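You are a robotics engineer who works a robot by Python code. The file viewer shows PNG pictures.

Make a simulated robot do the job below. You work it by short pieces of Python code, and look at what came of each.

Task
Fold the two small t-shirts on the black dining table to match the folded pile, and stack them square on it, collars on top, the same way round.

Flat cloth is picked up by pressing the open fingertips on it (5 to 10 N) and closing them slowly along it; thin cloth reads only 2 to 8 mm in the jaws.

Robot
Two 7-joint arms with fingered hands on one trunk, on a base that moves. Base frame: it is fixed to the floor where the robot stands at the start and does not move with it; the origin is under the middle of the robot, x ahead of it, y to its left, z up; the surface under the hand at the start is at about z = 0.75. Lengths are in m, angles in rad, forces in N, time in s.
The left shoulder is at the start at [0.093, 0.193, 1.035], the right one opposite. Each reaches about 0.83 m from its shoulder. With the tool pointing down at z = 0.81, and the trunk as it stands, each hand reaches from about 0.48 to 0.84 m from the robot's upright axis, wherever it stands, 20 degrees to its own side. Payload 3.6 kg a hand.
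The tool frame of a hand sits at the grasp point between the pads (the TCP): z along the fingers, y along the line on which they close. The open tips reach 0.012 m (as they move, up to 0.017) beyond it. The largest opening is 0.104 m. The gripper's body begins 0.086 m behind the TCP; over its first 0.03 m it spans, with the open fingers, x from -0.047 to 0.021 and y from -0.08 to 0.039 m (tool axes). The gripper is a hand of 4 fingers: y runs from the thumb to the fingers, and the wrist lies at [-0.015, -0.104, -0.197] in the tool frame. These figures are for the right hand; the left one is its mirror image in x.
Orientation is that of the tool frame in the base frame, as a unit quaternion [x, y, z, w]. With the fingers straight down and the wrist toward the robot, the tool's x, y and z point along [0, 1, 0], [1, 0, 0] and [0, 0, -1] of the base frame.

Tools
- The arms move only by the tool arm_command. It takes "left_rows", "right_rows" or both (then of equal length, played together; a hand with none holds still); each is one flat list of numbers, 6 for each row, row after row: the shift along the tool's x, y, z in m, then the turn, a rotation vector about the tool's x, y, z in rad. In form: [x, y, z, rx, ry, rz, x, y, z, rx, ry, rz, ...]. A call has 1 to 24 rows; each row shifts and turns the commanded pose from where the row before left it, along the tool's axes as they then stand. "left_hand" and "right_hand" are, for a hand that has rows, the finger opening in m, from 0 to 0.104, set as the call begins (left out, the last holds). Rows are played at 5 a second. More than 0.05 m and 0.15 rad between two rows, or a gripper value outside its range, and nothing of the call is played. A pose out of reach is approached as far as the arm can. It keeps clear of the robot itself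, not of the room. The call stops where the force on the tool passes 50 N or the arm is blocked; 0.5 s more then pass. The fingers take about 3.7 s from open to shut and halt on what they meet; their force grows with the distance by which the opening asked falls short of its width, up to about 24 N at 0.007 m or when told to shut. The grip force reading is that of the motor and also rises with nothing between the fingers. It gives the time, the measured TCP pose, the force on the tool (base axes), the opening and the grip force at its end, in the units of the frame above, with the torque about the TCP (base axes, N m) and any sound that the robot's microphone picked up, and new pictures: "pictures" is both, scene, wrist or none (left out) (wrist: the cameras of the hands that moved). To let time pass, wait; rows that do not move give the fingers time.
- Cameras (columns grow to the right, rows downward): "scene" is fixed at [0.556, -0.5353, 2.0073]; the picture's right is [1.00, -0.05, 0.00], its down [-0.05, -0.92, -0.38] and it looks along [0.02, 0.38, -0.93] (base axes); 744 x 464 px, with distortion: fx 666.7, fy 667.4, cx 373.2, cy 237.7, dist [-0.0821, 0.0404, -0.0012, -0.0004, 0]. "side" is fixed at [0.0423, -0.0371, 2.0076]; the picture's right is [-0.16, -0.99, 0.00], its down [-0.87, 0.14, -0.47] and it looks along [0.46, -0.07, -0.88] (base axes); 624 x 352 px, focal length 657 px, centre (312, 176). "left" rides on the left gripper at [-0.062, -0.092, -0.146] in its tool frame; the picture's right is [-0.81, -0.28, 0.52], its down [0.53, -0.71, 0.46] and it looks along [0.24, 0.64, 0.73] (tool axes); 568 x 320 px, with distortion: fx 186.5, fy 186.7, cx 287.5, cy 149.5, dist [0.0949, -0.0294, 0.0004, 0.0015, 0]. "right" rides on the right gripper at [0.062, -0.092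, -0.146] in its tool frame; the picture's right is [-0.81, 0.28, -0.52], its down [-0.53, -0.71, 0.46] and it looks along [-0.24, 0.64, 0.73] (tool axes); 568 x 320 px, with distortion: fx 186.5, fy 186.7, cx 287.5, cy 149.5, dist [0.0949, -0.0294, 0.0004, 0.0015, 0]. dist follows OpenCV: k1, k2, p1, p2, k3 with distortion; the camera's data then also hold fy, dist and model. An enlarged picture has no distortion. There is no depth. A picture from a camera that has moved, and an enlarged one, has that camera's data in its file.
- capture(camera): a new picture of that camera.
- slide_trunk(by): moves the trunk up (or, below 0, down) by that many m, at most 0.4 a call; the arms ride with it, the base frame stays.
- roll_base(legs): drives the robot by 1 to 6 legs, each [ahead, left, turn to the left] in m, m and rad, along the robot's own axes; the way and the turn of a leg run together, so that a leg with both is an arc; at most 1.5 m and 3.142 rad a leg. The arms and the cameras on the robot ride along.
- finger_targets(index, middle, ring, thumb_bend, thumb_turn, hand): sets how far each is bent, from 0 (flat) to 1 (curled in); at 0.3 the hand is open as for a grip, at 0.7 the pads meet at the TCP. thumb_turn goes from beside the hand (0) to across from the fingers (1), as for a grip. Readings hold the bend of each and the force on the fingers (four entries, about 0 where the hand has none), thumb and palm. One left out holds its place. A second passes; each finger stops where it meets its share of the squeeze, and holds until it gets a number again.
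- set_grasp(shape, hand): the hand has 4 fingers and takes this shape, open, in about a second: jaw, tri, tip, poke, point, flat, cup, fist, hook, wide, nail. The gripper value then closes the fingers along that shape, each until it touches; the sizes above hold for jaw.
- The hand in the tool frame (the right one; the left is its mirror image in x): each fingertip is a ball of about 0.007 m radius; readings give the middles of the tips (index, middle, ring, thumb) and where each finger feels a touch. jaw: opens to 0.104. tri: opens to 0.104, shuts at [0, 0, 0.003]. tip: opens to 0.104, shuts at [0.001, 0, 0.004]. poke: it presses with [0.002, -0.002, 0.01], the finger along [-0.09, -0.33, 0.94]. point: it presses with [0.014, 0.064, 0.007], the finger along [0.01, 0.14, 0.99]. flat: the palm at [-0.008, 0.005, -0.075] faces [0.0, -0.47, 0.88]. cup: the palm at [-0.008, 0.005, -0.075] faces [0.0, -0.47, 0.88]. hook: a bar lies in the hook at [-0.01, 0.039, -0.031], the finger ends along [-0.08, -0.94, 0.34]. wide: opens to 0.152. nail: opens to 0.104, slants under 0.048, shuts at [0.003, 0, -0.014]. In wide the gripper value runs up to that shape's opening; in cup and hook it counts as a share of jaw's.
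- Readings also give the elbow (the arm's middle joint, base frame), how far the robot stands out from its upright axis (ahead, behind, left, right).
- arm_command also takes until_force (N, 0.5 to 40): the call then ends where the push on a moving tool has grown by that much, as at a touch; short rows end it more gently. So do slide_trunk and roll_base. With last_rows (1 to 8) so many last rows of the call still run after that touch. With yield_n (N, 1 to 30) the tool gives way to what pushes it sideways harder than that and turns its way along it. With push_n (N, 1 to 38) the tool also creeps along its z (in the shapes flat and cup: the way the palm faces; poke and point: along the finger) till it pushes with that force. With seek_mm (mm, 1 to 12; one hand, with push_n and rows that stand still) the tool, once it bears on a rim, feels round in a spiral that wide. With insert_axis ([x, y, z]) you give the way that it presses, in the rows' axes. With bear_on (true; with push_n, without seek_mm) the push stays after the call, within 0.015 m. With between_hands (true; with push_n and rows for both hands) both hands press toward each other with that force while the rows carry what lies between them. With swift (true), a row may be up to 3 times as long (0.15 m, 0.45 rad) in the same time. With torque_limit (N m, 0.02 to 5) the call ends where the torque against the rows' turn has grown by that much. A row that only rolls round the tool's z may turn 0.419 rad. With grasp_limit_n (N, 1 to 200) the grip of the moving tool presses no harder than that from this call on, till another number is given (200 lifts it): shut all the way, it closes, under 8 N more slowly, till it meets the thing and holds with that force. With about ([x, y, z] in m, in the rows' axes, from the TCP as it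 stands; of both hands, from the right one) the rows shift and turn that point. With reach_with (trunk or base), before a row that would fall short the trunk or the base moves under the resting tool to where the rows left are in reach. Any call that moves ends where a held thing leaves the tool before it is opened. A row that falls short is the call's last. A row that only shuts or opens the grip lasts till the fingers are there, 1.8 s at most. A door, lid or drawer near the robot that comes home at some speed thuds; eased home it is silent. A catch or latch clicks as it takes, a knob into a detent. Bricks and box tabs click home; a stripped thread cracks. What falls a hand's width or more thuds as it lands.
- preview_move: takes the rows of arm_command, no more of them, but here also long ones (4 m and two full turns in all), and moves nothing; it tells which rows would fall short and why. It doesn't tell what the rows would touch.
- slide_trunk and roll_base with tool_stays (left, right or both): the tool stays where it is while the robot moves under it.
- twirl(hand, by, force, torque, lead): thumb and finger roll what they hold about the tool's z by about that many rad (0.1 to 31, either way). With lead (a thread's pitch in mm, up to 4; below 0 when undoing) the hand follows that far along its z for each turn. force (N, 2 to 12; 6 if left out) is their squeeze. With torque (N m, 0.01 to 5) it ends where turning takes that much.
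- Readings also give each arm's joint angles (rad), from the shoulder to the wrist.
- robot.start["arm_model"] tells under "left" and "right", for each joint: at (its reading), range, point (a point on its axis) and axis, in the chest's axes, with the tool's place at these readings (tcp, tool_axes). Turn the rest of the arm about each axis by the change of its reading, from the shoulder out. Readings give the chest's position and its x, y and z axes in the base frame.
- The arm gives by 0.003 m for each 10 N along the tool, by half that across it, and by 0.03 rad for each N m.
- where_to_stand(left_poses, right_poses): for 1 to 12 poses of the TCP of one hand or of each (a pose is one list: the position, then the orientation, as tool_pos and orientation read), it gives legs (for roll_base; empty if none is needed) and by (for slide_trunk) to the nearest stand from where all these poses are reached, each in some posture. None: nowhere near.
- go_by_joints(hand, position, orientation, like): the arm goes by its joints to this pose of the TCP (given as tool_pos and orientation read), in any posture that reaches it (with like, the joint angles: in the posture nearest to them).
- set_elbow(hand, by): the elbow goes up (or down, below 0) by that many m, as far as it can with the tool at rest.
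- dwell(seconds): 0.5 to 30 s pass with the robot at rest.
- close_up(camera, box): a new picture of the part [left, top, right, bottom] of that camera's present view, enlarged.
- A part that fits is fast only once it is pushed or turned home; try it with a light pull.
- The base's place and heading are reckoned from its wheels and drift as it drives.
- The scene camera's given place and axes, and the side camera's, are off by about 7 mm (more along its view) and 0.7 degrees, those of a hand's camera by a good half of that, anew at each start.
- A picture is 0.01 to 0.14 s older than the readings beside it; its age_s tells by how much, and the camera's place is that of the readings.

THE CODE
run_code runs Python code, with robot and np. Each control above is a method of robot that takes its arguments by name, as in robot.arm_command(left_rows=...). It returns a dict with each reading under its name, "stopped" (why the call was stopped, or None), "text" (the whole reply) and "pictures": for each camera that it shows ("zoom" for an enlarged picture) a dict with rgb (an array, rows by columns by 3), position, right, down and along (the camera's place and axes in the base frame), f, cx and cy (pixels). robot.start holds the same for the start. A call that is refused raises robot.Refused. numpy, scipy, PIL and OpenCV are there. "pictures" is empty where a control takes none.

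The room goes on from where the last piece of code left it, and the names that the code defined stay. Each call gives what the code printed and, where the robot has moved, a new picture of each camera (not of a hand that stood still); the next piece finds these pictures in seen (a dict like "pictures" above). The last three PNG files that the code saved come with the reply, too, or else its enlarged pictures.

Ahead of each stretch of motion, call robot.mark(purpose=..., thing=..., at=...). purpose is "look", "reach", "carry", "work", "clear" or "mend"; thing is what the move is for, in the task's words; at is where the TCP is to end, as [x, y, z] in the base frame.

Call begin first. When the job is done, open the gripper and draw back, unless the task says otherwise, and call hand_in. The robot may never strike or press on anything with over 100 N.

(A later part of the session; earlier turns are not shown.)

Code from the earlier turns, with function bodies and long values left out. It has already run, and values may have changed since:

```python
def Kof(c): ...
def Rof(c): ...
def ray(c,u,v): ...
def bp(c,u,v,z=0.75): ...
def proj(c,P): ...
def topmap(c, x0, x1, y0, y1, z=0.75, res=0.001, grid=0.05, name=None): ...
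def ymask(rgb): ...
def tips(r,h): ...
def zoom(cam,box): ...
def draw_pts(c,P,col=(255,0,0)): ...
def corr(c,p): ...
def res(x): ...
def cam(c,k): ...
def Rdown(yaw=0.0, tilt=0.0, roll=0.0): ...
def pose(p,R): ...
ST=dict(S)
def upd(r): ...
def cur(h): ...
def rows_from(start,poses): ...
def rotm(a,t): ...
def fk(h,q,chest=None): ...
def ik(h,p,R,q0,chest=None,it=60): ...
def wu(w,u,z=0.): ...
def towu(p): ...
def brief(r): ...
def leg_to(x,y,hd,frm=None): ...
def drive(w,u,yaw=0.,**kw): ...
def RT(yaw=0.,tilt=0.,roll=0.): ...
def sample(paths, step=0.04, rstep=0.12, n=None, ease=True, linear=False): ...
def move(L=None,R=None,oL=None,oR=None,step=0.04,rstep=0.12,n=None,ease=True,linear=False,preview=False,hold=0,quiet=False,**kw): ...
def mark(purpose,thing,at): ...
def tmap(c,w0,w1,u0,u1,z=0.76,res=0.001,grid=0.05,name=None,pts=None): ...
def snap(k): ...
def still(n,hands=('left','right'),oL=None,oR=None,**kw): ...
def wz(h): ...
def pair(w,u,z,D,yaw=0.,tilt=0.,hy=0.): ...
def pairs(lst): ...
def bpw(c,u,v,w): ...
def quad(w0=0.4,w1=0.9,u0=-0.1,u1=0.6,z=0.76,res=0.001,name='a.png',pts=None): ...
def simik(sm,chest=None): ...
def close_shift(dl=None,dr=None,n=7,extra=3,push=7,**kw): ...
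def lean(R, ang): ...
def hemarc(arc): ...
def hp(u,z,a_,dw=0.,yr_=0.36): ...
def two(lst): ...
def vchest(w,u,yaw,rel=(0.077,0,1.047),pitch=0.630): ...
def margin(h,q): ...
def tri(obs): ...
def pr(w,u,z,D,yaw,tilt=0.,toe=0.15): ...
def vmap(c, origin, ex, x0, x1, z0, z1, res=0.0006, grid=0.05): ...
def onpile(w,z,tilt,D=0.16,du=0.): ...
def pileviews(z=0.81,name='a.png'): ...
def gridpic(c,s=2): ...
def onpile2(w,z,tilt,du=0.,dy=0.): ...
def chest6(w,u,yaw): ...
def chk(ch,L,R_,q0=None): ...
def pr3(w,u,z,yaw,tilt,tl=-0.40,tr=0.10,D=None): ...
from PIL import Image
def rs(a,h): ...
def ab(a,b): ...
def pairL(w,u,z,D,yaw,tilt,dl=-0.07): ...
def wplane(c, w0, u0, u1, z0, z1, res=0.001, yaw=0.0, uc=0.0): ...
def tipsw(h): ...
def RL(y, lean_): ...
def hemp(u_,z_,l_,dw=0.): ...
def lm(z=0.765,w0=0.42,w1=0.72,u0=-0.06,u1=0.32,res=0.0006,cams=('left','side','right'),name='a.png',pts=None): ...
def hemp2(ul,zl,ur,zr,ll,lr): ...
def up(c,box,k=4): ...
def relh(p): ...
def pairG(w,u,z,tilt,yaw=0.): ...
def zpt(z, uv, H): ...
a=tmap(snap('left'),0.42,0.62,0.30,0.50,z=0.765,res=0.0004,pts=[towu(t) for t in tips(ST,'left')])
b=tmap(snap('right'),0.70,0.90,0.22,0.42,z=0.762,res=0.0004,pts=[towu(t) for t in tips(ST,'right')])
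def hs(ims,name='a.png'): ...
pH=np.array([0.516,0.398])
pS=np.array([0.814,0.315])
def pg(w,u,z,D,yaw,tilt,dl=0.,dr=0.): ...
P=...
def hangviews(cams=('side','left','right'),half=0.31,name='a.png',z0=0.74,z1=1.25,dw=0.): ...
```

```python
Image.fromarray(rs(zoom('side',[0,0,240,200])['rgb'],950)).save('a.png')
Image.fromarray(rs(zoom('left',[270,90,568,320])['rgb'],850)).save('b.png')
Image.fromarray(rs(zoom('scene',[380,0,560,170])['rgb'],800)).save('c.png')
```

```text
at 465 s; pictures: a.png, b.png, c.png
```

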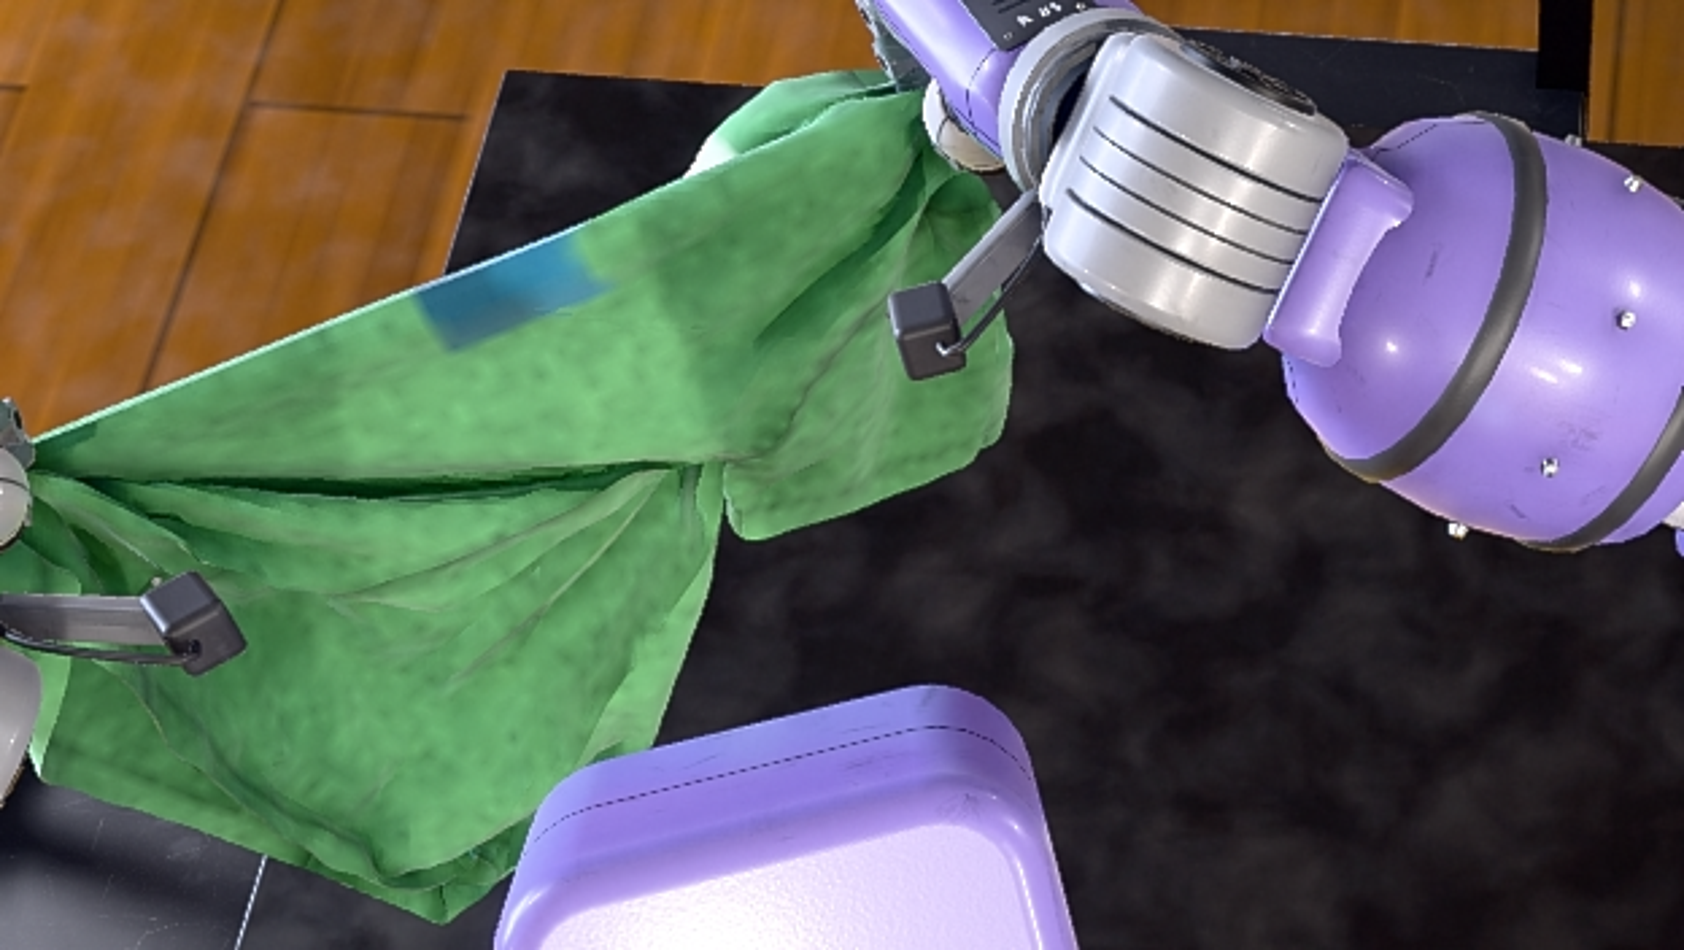

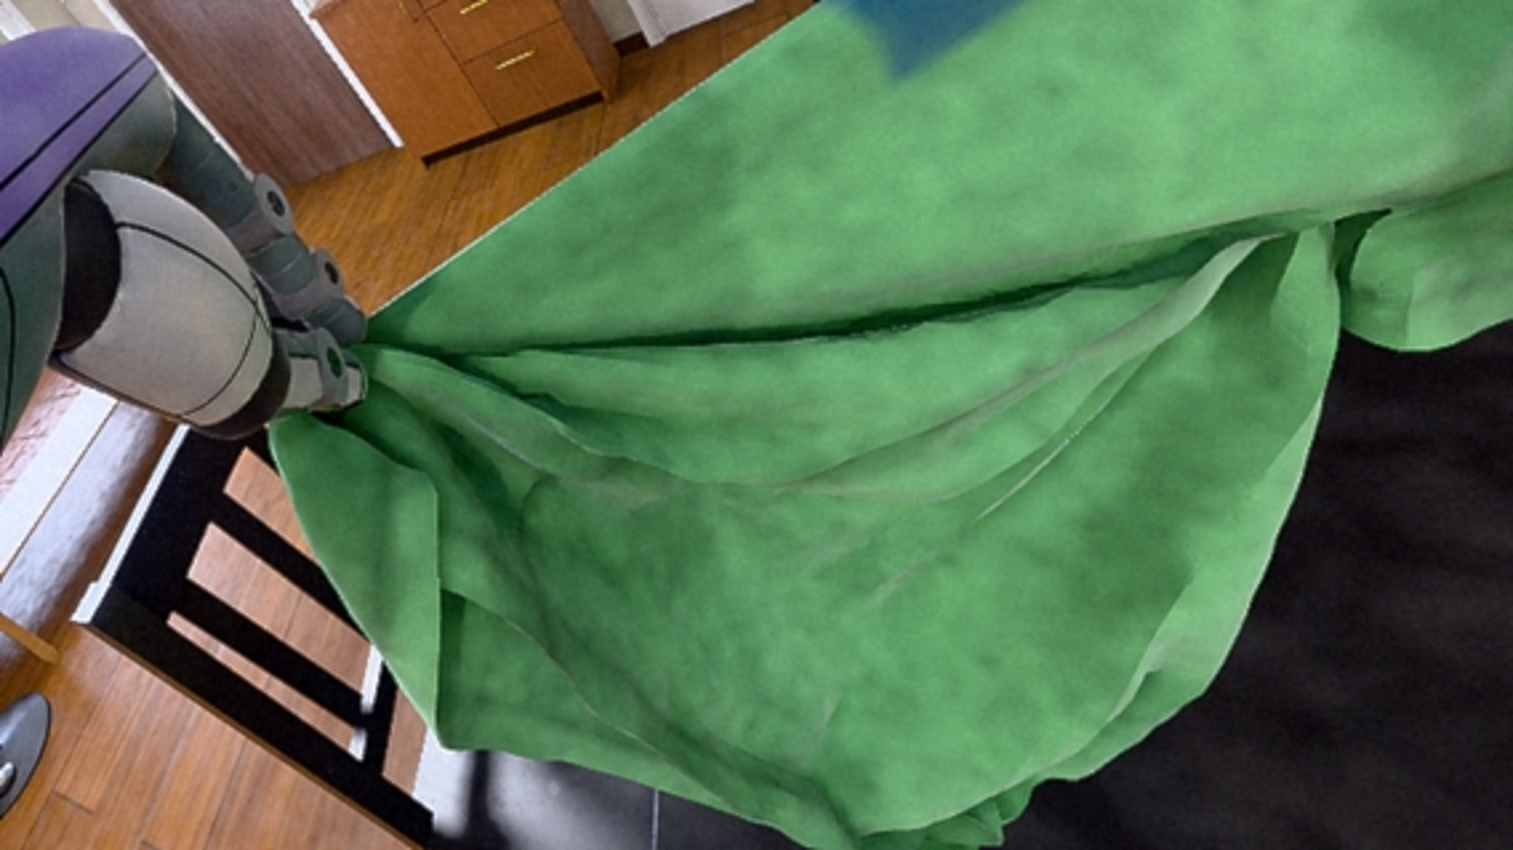

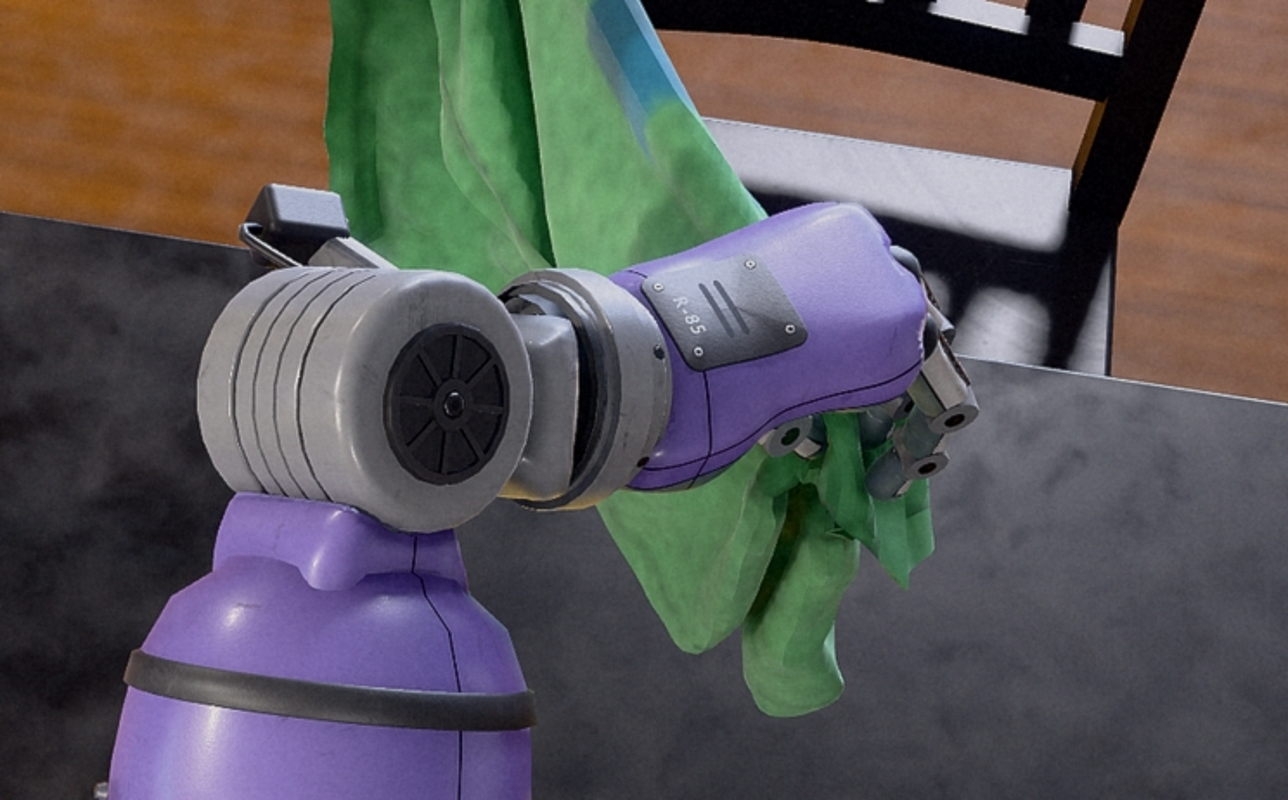

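```python
mark('mend','green t-shirt',wu(0.51,0.10,0.785))
drive(0.06,0.14,0.0)
Dg=0.325; uc=0.27
P=two([pg(w_,u_,z_,Dg,0.,t_,-0.05,0.1) for w_,u_,z_,t_ in((0.77,0.22,1.15,0.55),(0.80,uc,1.09,0.55),(0.765,uc,1.03,0.5),(0.66,uc,0.93,0.35),(0.55,uc,0.825,0.15),(0.51,uc,0.787,0.03))])
move(**P,preview=True)
r=move(**P,step=0.035)
quad(0.38,0.9,-0.1,0.6,res=0.001,z=0.77)
```

```text
stopped: None | t 467.2 | base [0.0937, 0.1222, -0.231] | chest [0.158, 0.107, 1.1046]
  left wu [0.6815 0.2931] z 1.1854 yawT -0.03 F [-0.2, -0.4, 0.1] open 0.0 grip 24.0 ff [0.0, 0.1, 0.0, 0.0, 0.0, 0.0] q [2.46, 0.76, -1.24, 1.77, 1.01, -1.42, 0.94]
  right wu [ 0.6861 -0.0363] z 1.187 yawT 0.06 F [0.2, 0.4, -0.5] open 0.001 grip 24.0 ff [0.1, 0.0, 0.1, 0.1, 0.0, 0.0] q [2.33, 0.8, -1.04, 1.76, 0.99, -1.46, 0.79]
N 19 ['every row is in reach']
stopped: None | t 472.9 | base [0.0936, 0.1224, -0.233] | chest [0.1581, 0.107, 1.1044]
  left wu [0.5096 0.4321] z 0.7875 yawT -0.05 F [0.0, -0.8, 0.1] open 0.0 grip 24.1 ff [0.0, 0.0, 0.0, 0.0, 0.1, 0.1] q [1.63, 1.46, -1.46, 2.28, 0.65, -0.9, 1.08]
  right wu [0.5093 0.1069] z 0.7867 yawT 0.10 F [0.3, 0.4, 0.3] open 0.001 grip 23.9 ff [0.1, 0.1, 0.1, 0.1, 0.0, 0.0] q [1.63, 0.62, -1.47, 2.26, 0.45, -1.61, 1.45]
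at 473 s; pictures: scene, right, left, side, a.png
```

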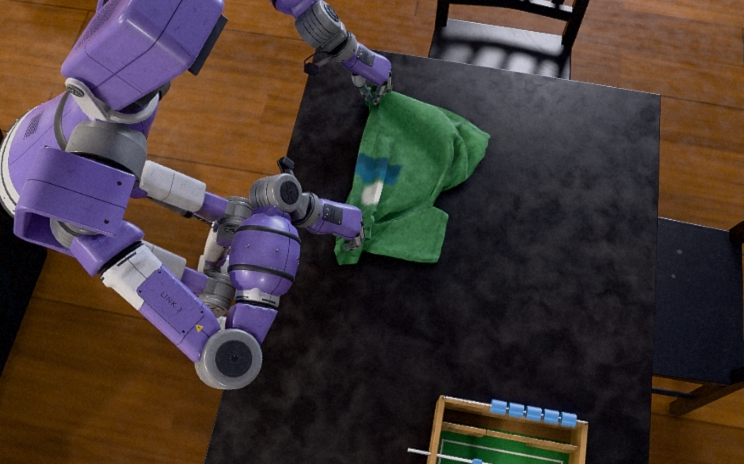

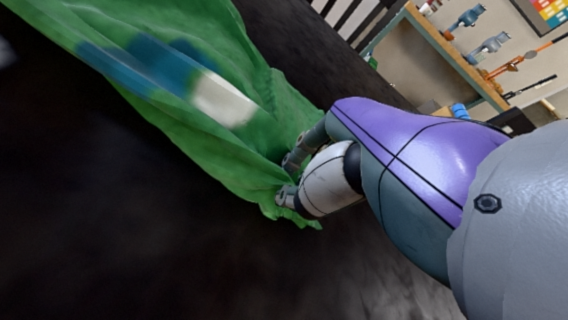

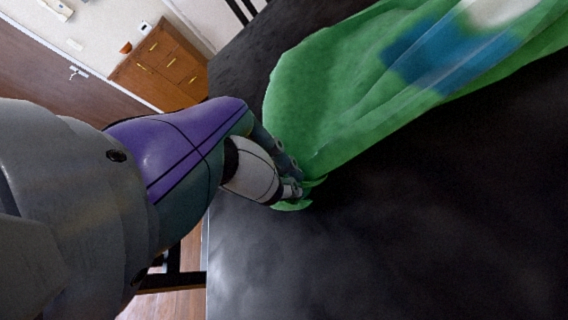

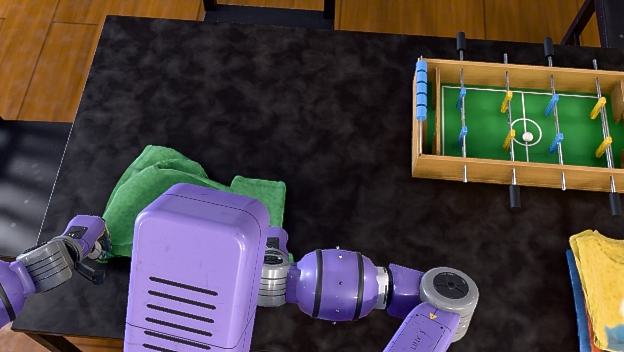

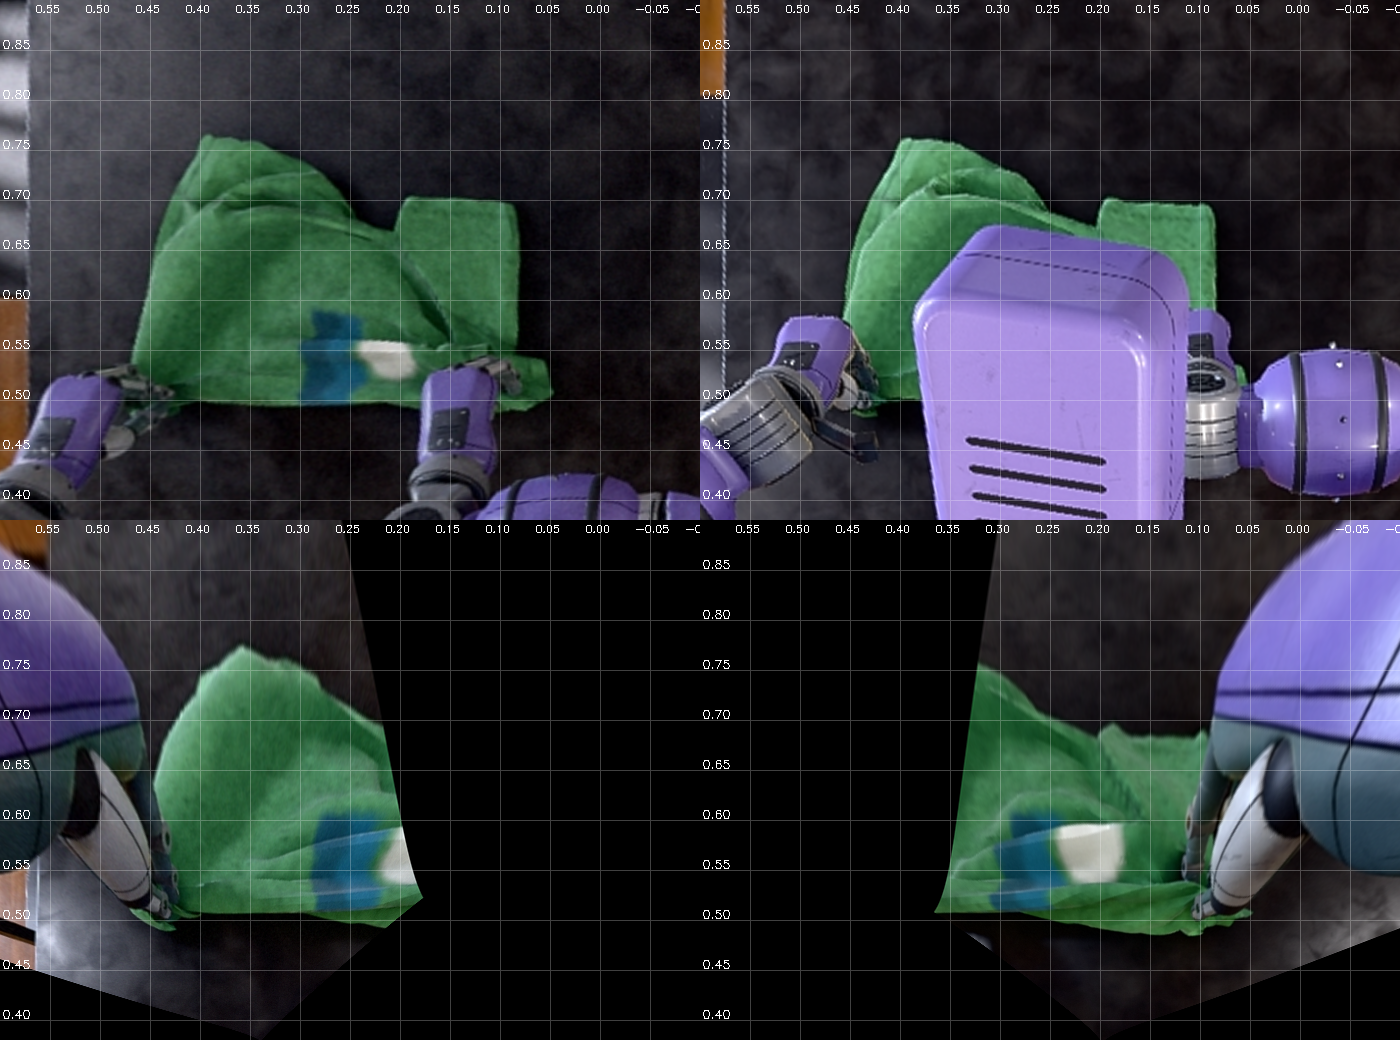

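```python
mark('mend','green t-shirt',wu(0.55,0.0,0.89))
r=move(L=[(wu(0.497,0.432,0.787),RT(-0.05,0.0))],R=[(wu(0.497,0.107,0.787),RT(0.1,0.0))],oL=0.042,oR=0.042,n=6,ease=False,quiet=True)
r=move(L=[(wu(0.497,0.432,0.84),RT(-0.05)),(wu(0.56,0.27,0.92),RT(-0.45))],R=[(wu(0.497,0.10,0.84),RT(0.1)),(wu(0.53,-0.03,0.90),RT(0.35))])
lm(z=0.772,w0=0.42,w1=0.80,u0=0.0,u1=0.32,res=0.0005,cams=('left','right','scene'),name='b.png')
Image.fromarray(rs(zoom('right',[40,20,300,240])['rgb'],850)).save('a.png')
Image.fromarray(rs(zoom('left',[290,20,550,240])['rgb'],850)).save('c.png')
```

```text
stopped: None | t 476.7 | base [0.0936, 0.1224, -0.231] | chest [0.1581, 0.1071, 1.1039]
  left wu [0.5596 0.2688] z 0.9196 yawT -0.45 F [0.3, -0.3, 0.2] open 0.0423 grip 0.1 ff [0.0, 0.1, 0.0, 0.1, 0.1, 0.0] q [2.01, 0.98, -1.32, 2.17, 1.15, -1.25, 0.77]
  right wu [ 0.5299 -0.0307] z 0.9002 yawT 0.35 F [0.0, 0.5, -0.1] open 0.042 grip 0.0 ff [0.0, 0.0, 0.0, 0.0, 0.0, 0.0] q [1.79, 1.17, -1.15, 2.32, 1.08, -1.27, 0.82]
at 477 s; pictures: scene, right, left, side, b.png, a.png, c.png
```

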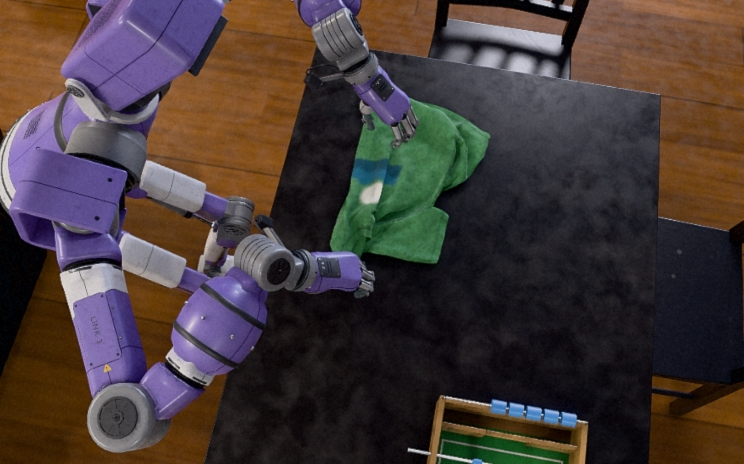

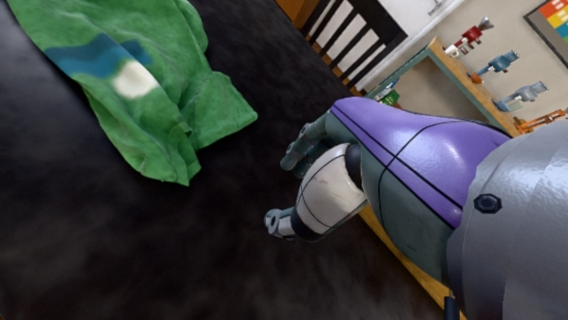

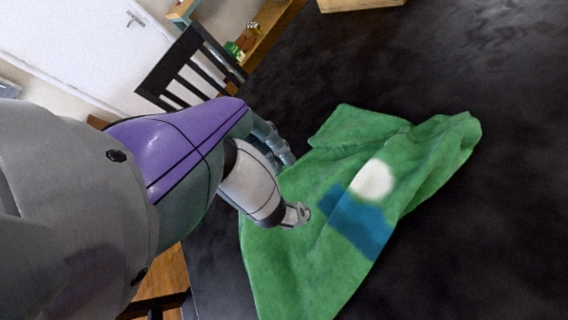

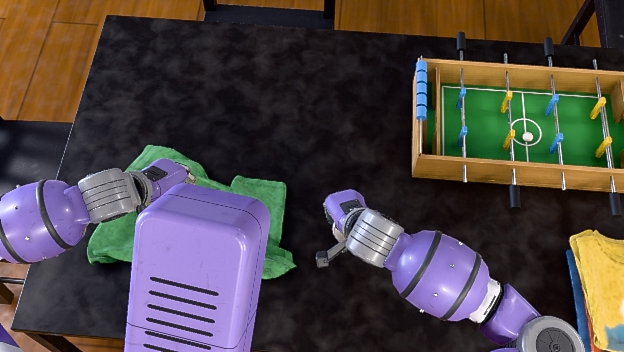

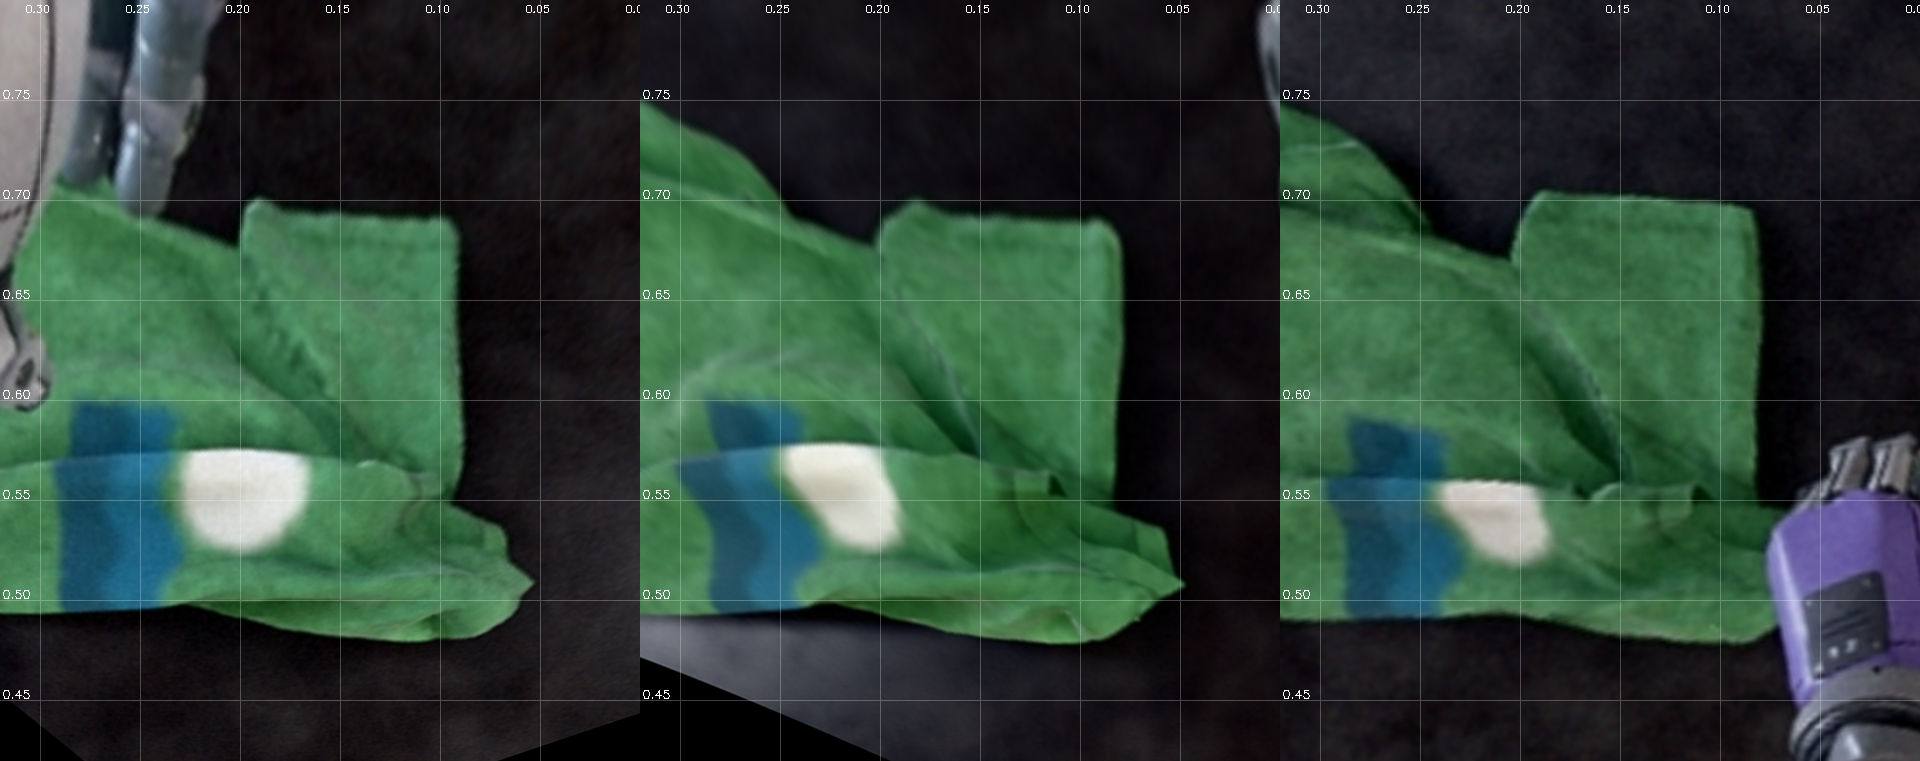

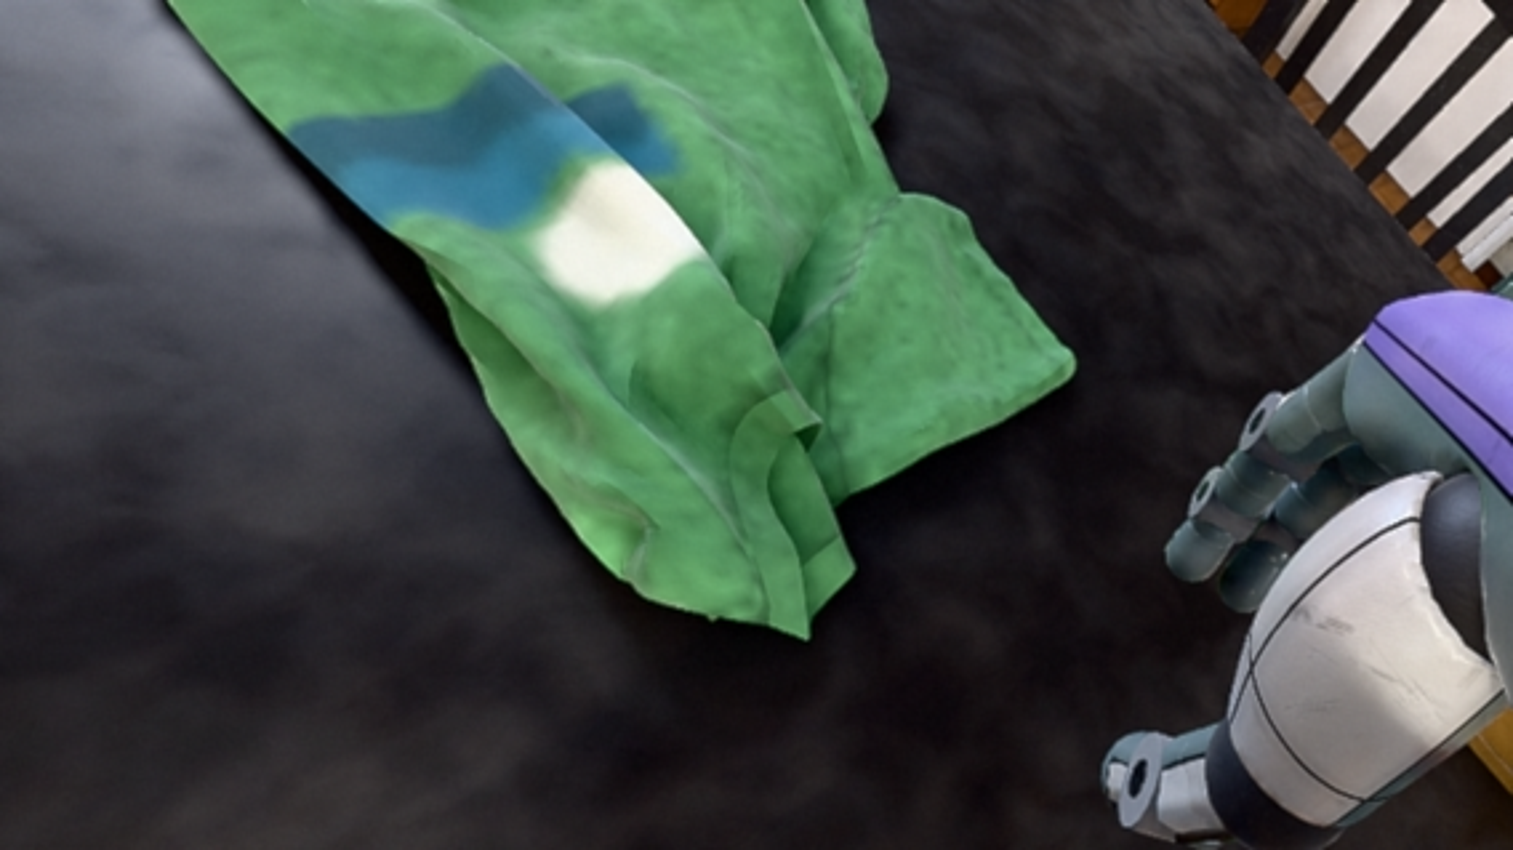

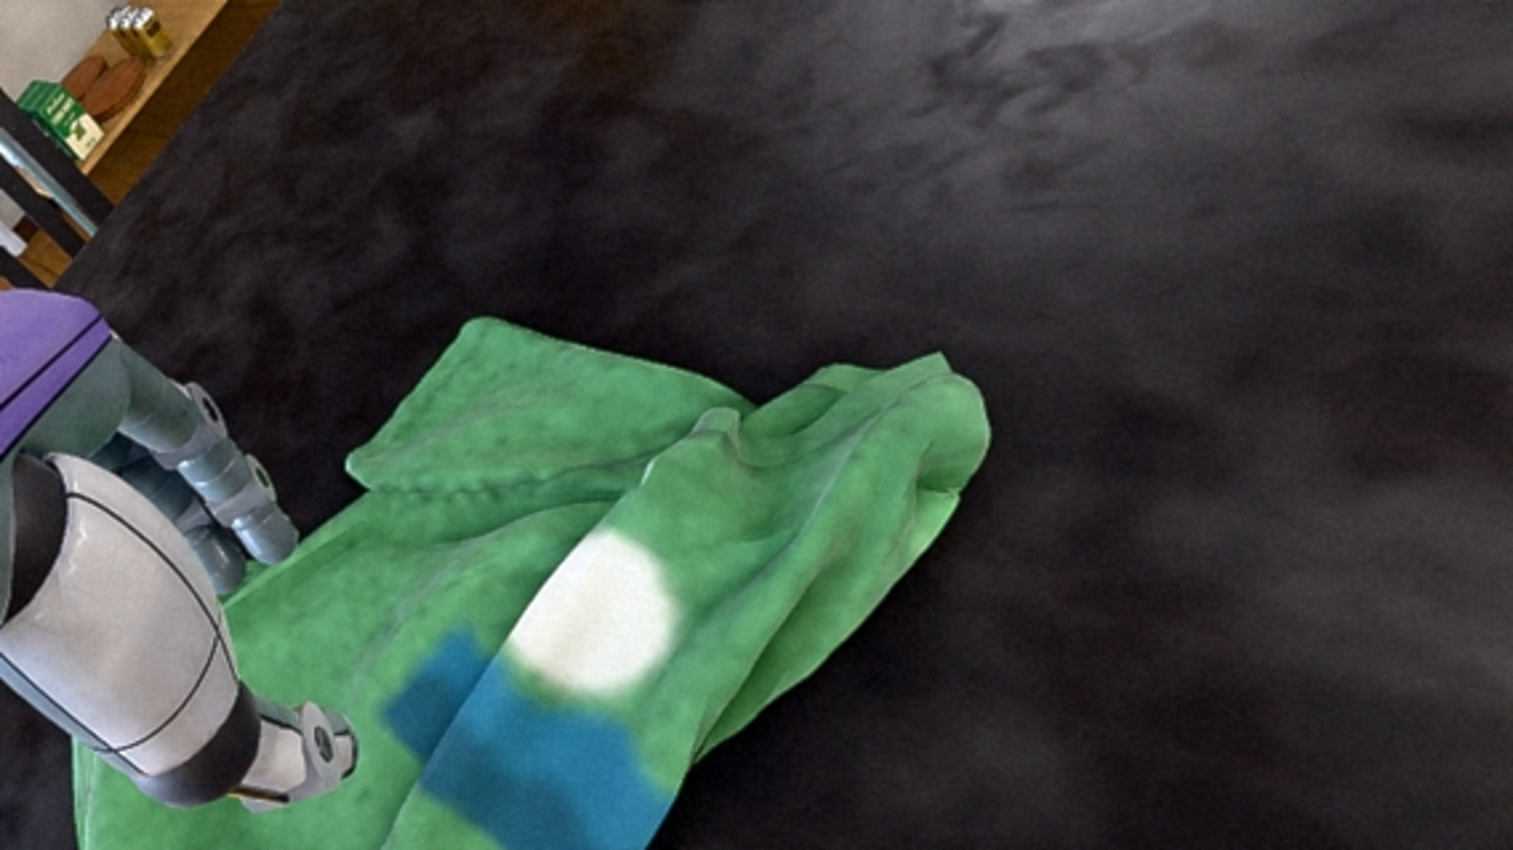

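```python
pS=np.array([0.597,0.113]); yS=1.2
mark('mend','green t-shirt',wu(*pS,0.765))
R_=[(wu(0.58,0.06,0.85),RT(0.9)),(wu(*pS,0.805),RT(yS)),(wu(*pS,0.778),RT(yS))]
L=[(wu(0.52,0.31,0.92),RT(-0.1)),(wu(0.50,0.33,0.92),RT(0.1)),(wu(0.50,0.335,0.92),RT(0.15))]
move(L=L,R=R_,preview=True)
r=move(L=L,R=R_,oR=0.036,quiet=True)
still(6,hands=('right',),push_n=7)
print(tipsw('right'))
a1=zoom('right',[120,100,380,320])['rgb']
still(3,hands=('right',),oR=0,push_n=7); print(ST['right_fingertips'])
hs([rs(a1,520),rs(zoom('right',[120,100,380,320])['rgb'],520)])
```

```text
N 9 ['every row is in reach']
stopped: None | t 480.6 | base [0.0936, 0.1224, -0.233] | chest [0.1576, 0.1071, 1.1042]
  left wu [0.4997 0.3354] z 0.9198 yawT 0.15 F [-0.4, -0.5, 0.0] open 0.0423 grip 0.0 ff [0.1, 0.0, 0.0, 0.1, 0.0, 0.0] q [2.02, 1.13, -1.32, 2.48, 0.99, -1.61, 1.43]
  right wu [0.5977 0.1137] z 0.7649 yawT 1.20 F [-0.1, 0.9, 5.5] open 0.0374 grip 0.0 ff [0.0, 0.0, 0.0, 0.0, 0.0, 0.1] q [1.66, 0.64, -1.3, 1.65, 1.36, -0.93, -0.3]
[[0.602, 0.139, 0.762], [0.616, 0.133, 0.761], [0.633, 0.127, 0.764], [0.588, 0.089, 0.762]]
stopped: None | t 483.2 | base [0.0936, 0.1224, -0.233] | chest [0.1576, 0.1072, 1.1042]
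  left wu [0.4998 0.3354] z 0.9199 yawT 0.15 F [-0.3, -0.3, 0.3] open 0.0423 grip 0.1 ff [0.1, 0.0, 0.1, 0.0, 0.1, 0.1] q [2.02, 1.13, -1.32, 2.48, 0.99, -1.61, 1.43]
  right wu [0.5977 0.1139] z 0.766 yawT 1.20 F [1.1, 1.4, 7.1] open 0.0 grip 24.4 ff [0.0, 0.0, 0.1, 0.0, 0.1, 0.0] q [1.66, 0.64, -1.3, 1.65, 1.36, -0.94, -0.3]
[[0.0073, 0.0073, 0.0048], [-0.0114, 0.0057, 0.004], [-0.0272, 0.0, 0.0007], [-0.0003, -0.0096, 0.0036]]
at 483 s; pictures: scene, right, left, side, a.png
```

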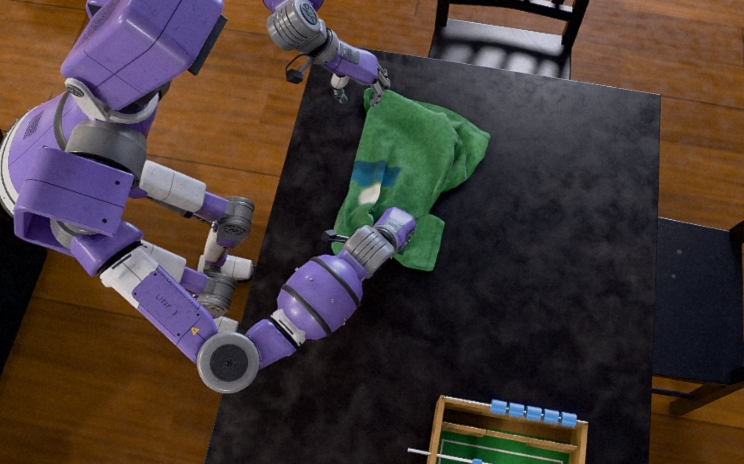

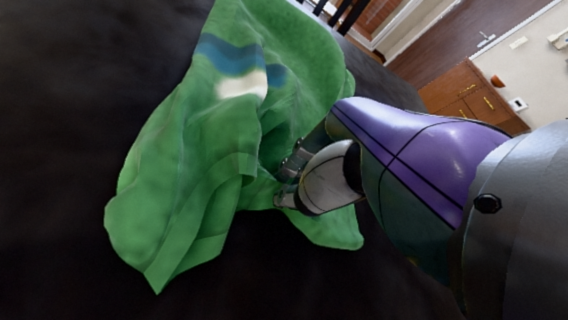

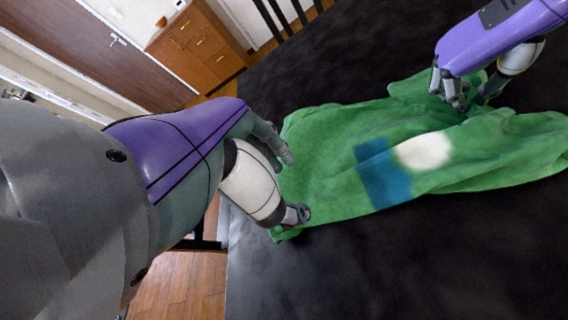

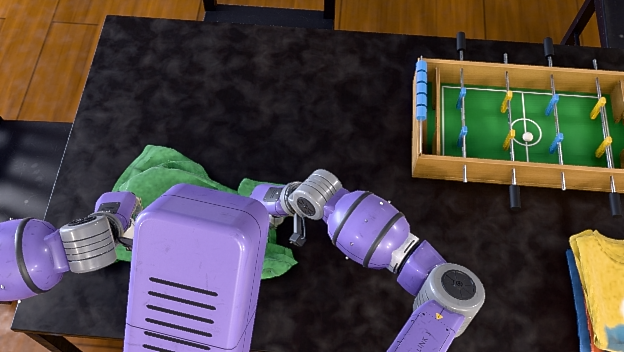

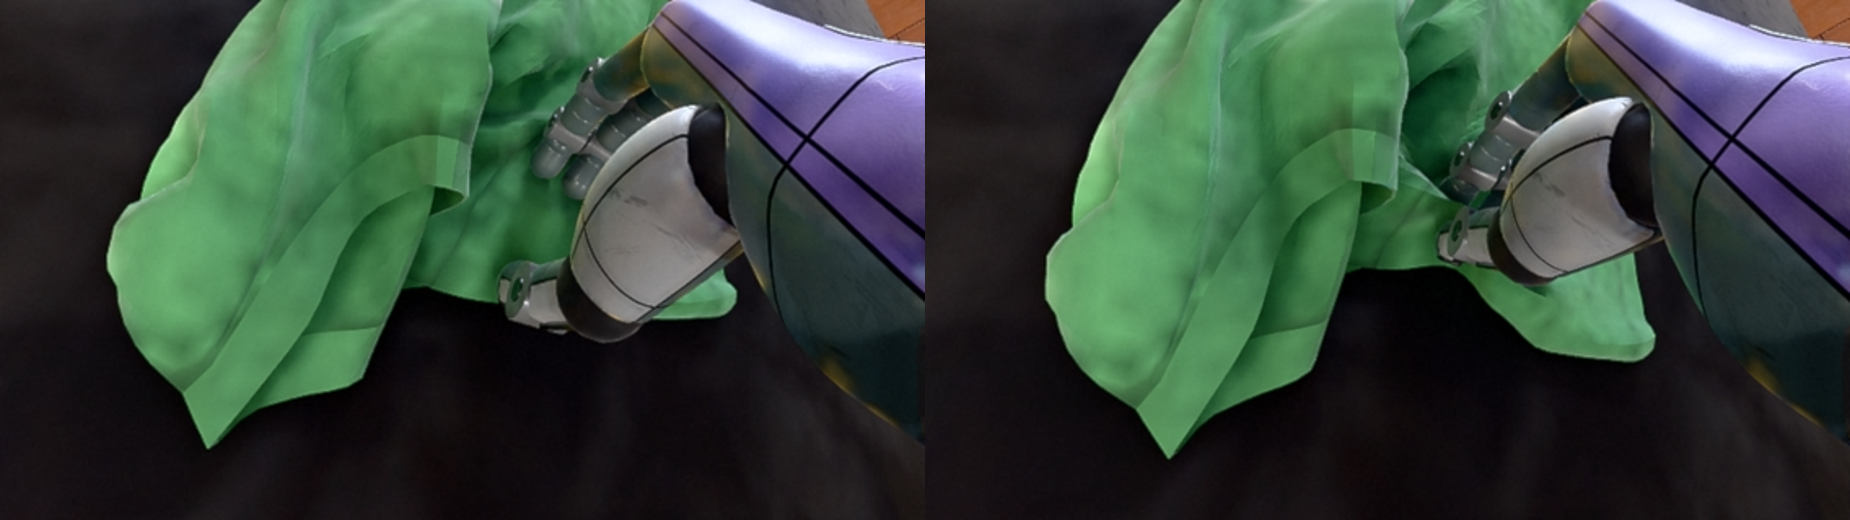

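```python
R_=[(wu(0.61,0.112,0.79),RT(yS)),(wu(0.69,0.105,0.80),RT(yS)),(wu(0.765,0.10,0.785),RT(yS,0.05))]
move(R=R_,preview=True)
r=move(R=R_,step=0.025)
lm(z=0.768,w0=0.42,w1=0.90,u0=-0.02,u1=0.38,res=0.0007,cams=('left','right','scene'),name='b.png')
Image.fromarray(rs(zoom('right',[0,40,320,320])['rgb'],850)).save('a.png')
```

```text
N 6 ['every row is in reach']
stopped: None | t 485.7 | base [0.0936, 0.1224, -0.233] | chest [0.158, 0.107, 1.1045]
  left wu [0.5002 0.3353] z 0.9196 yawT 0.15 F [-0.3, -0.1, -0.2] open 0.0423 grip 0.0 ff [0.0, 0.0, 0.1, 0.0, 0.1, 0.0] q [2.01, 1.13, -1.33, 2.48, 0.99, -1.61, 1.43]
  right wu [0.763  0.0989] z 0.7807 yawT 1.20 F [-0.1, 0.6, 0.4] open 0.0 grip 24.0 ff [0.1, 0.0, 0.1, 0.0, 0.0, 0.1] q [1.88, 0.04, -1.03, 0.24, 1.64, -1.12, -1.22]
at 486 s; pictures: scene, right, side, b.png, a.png
```

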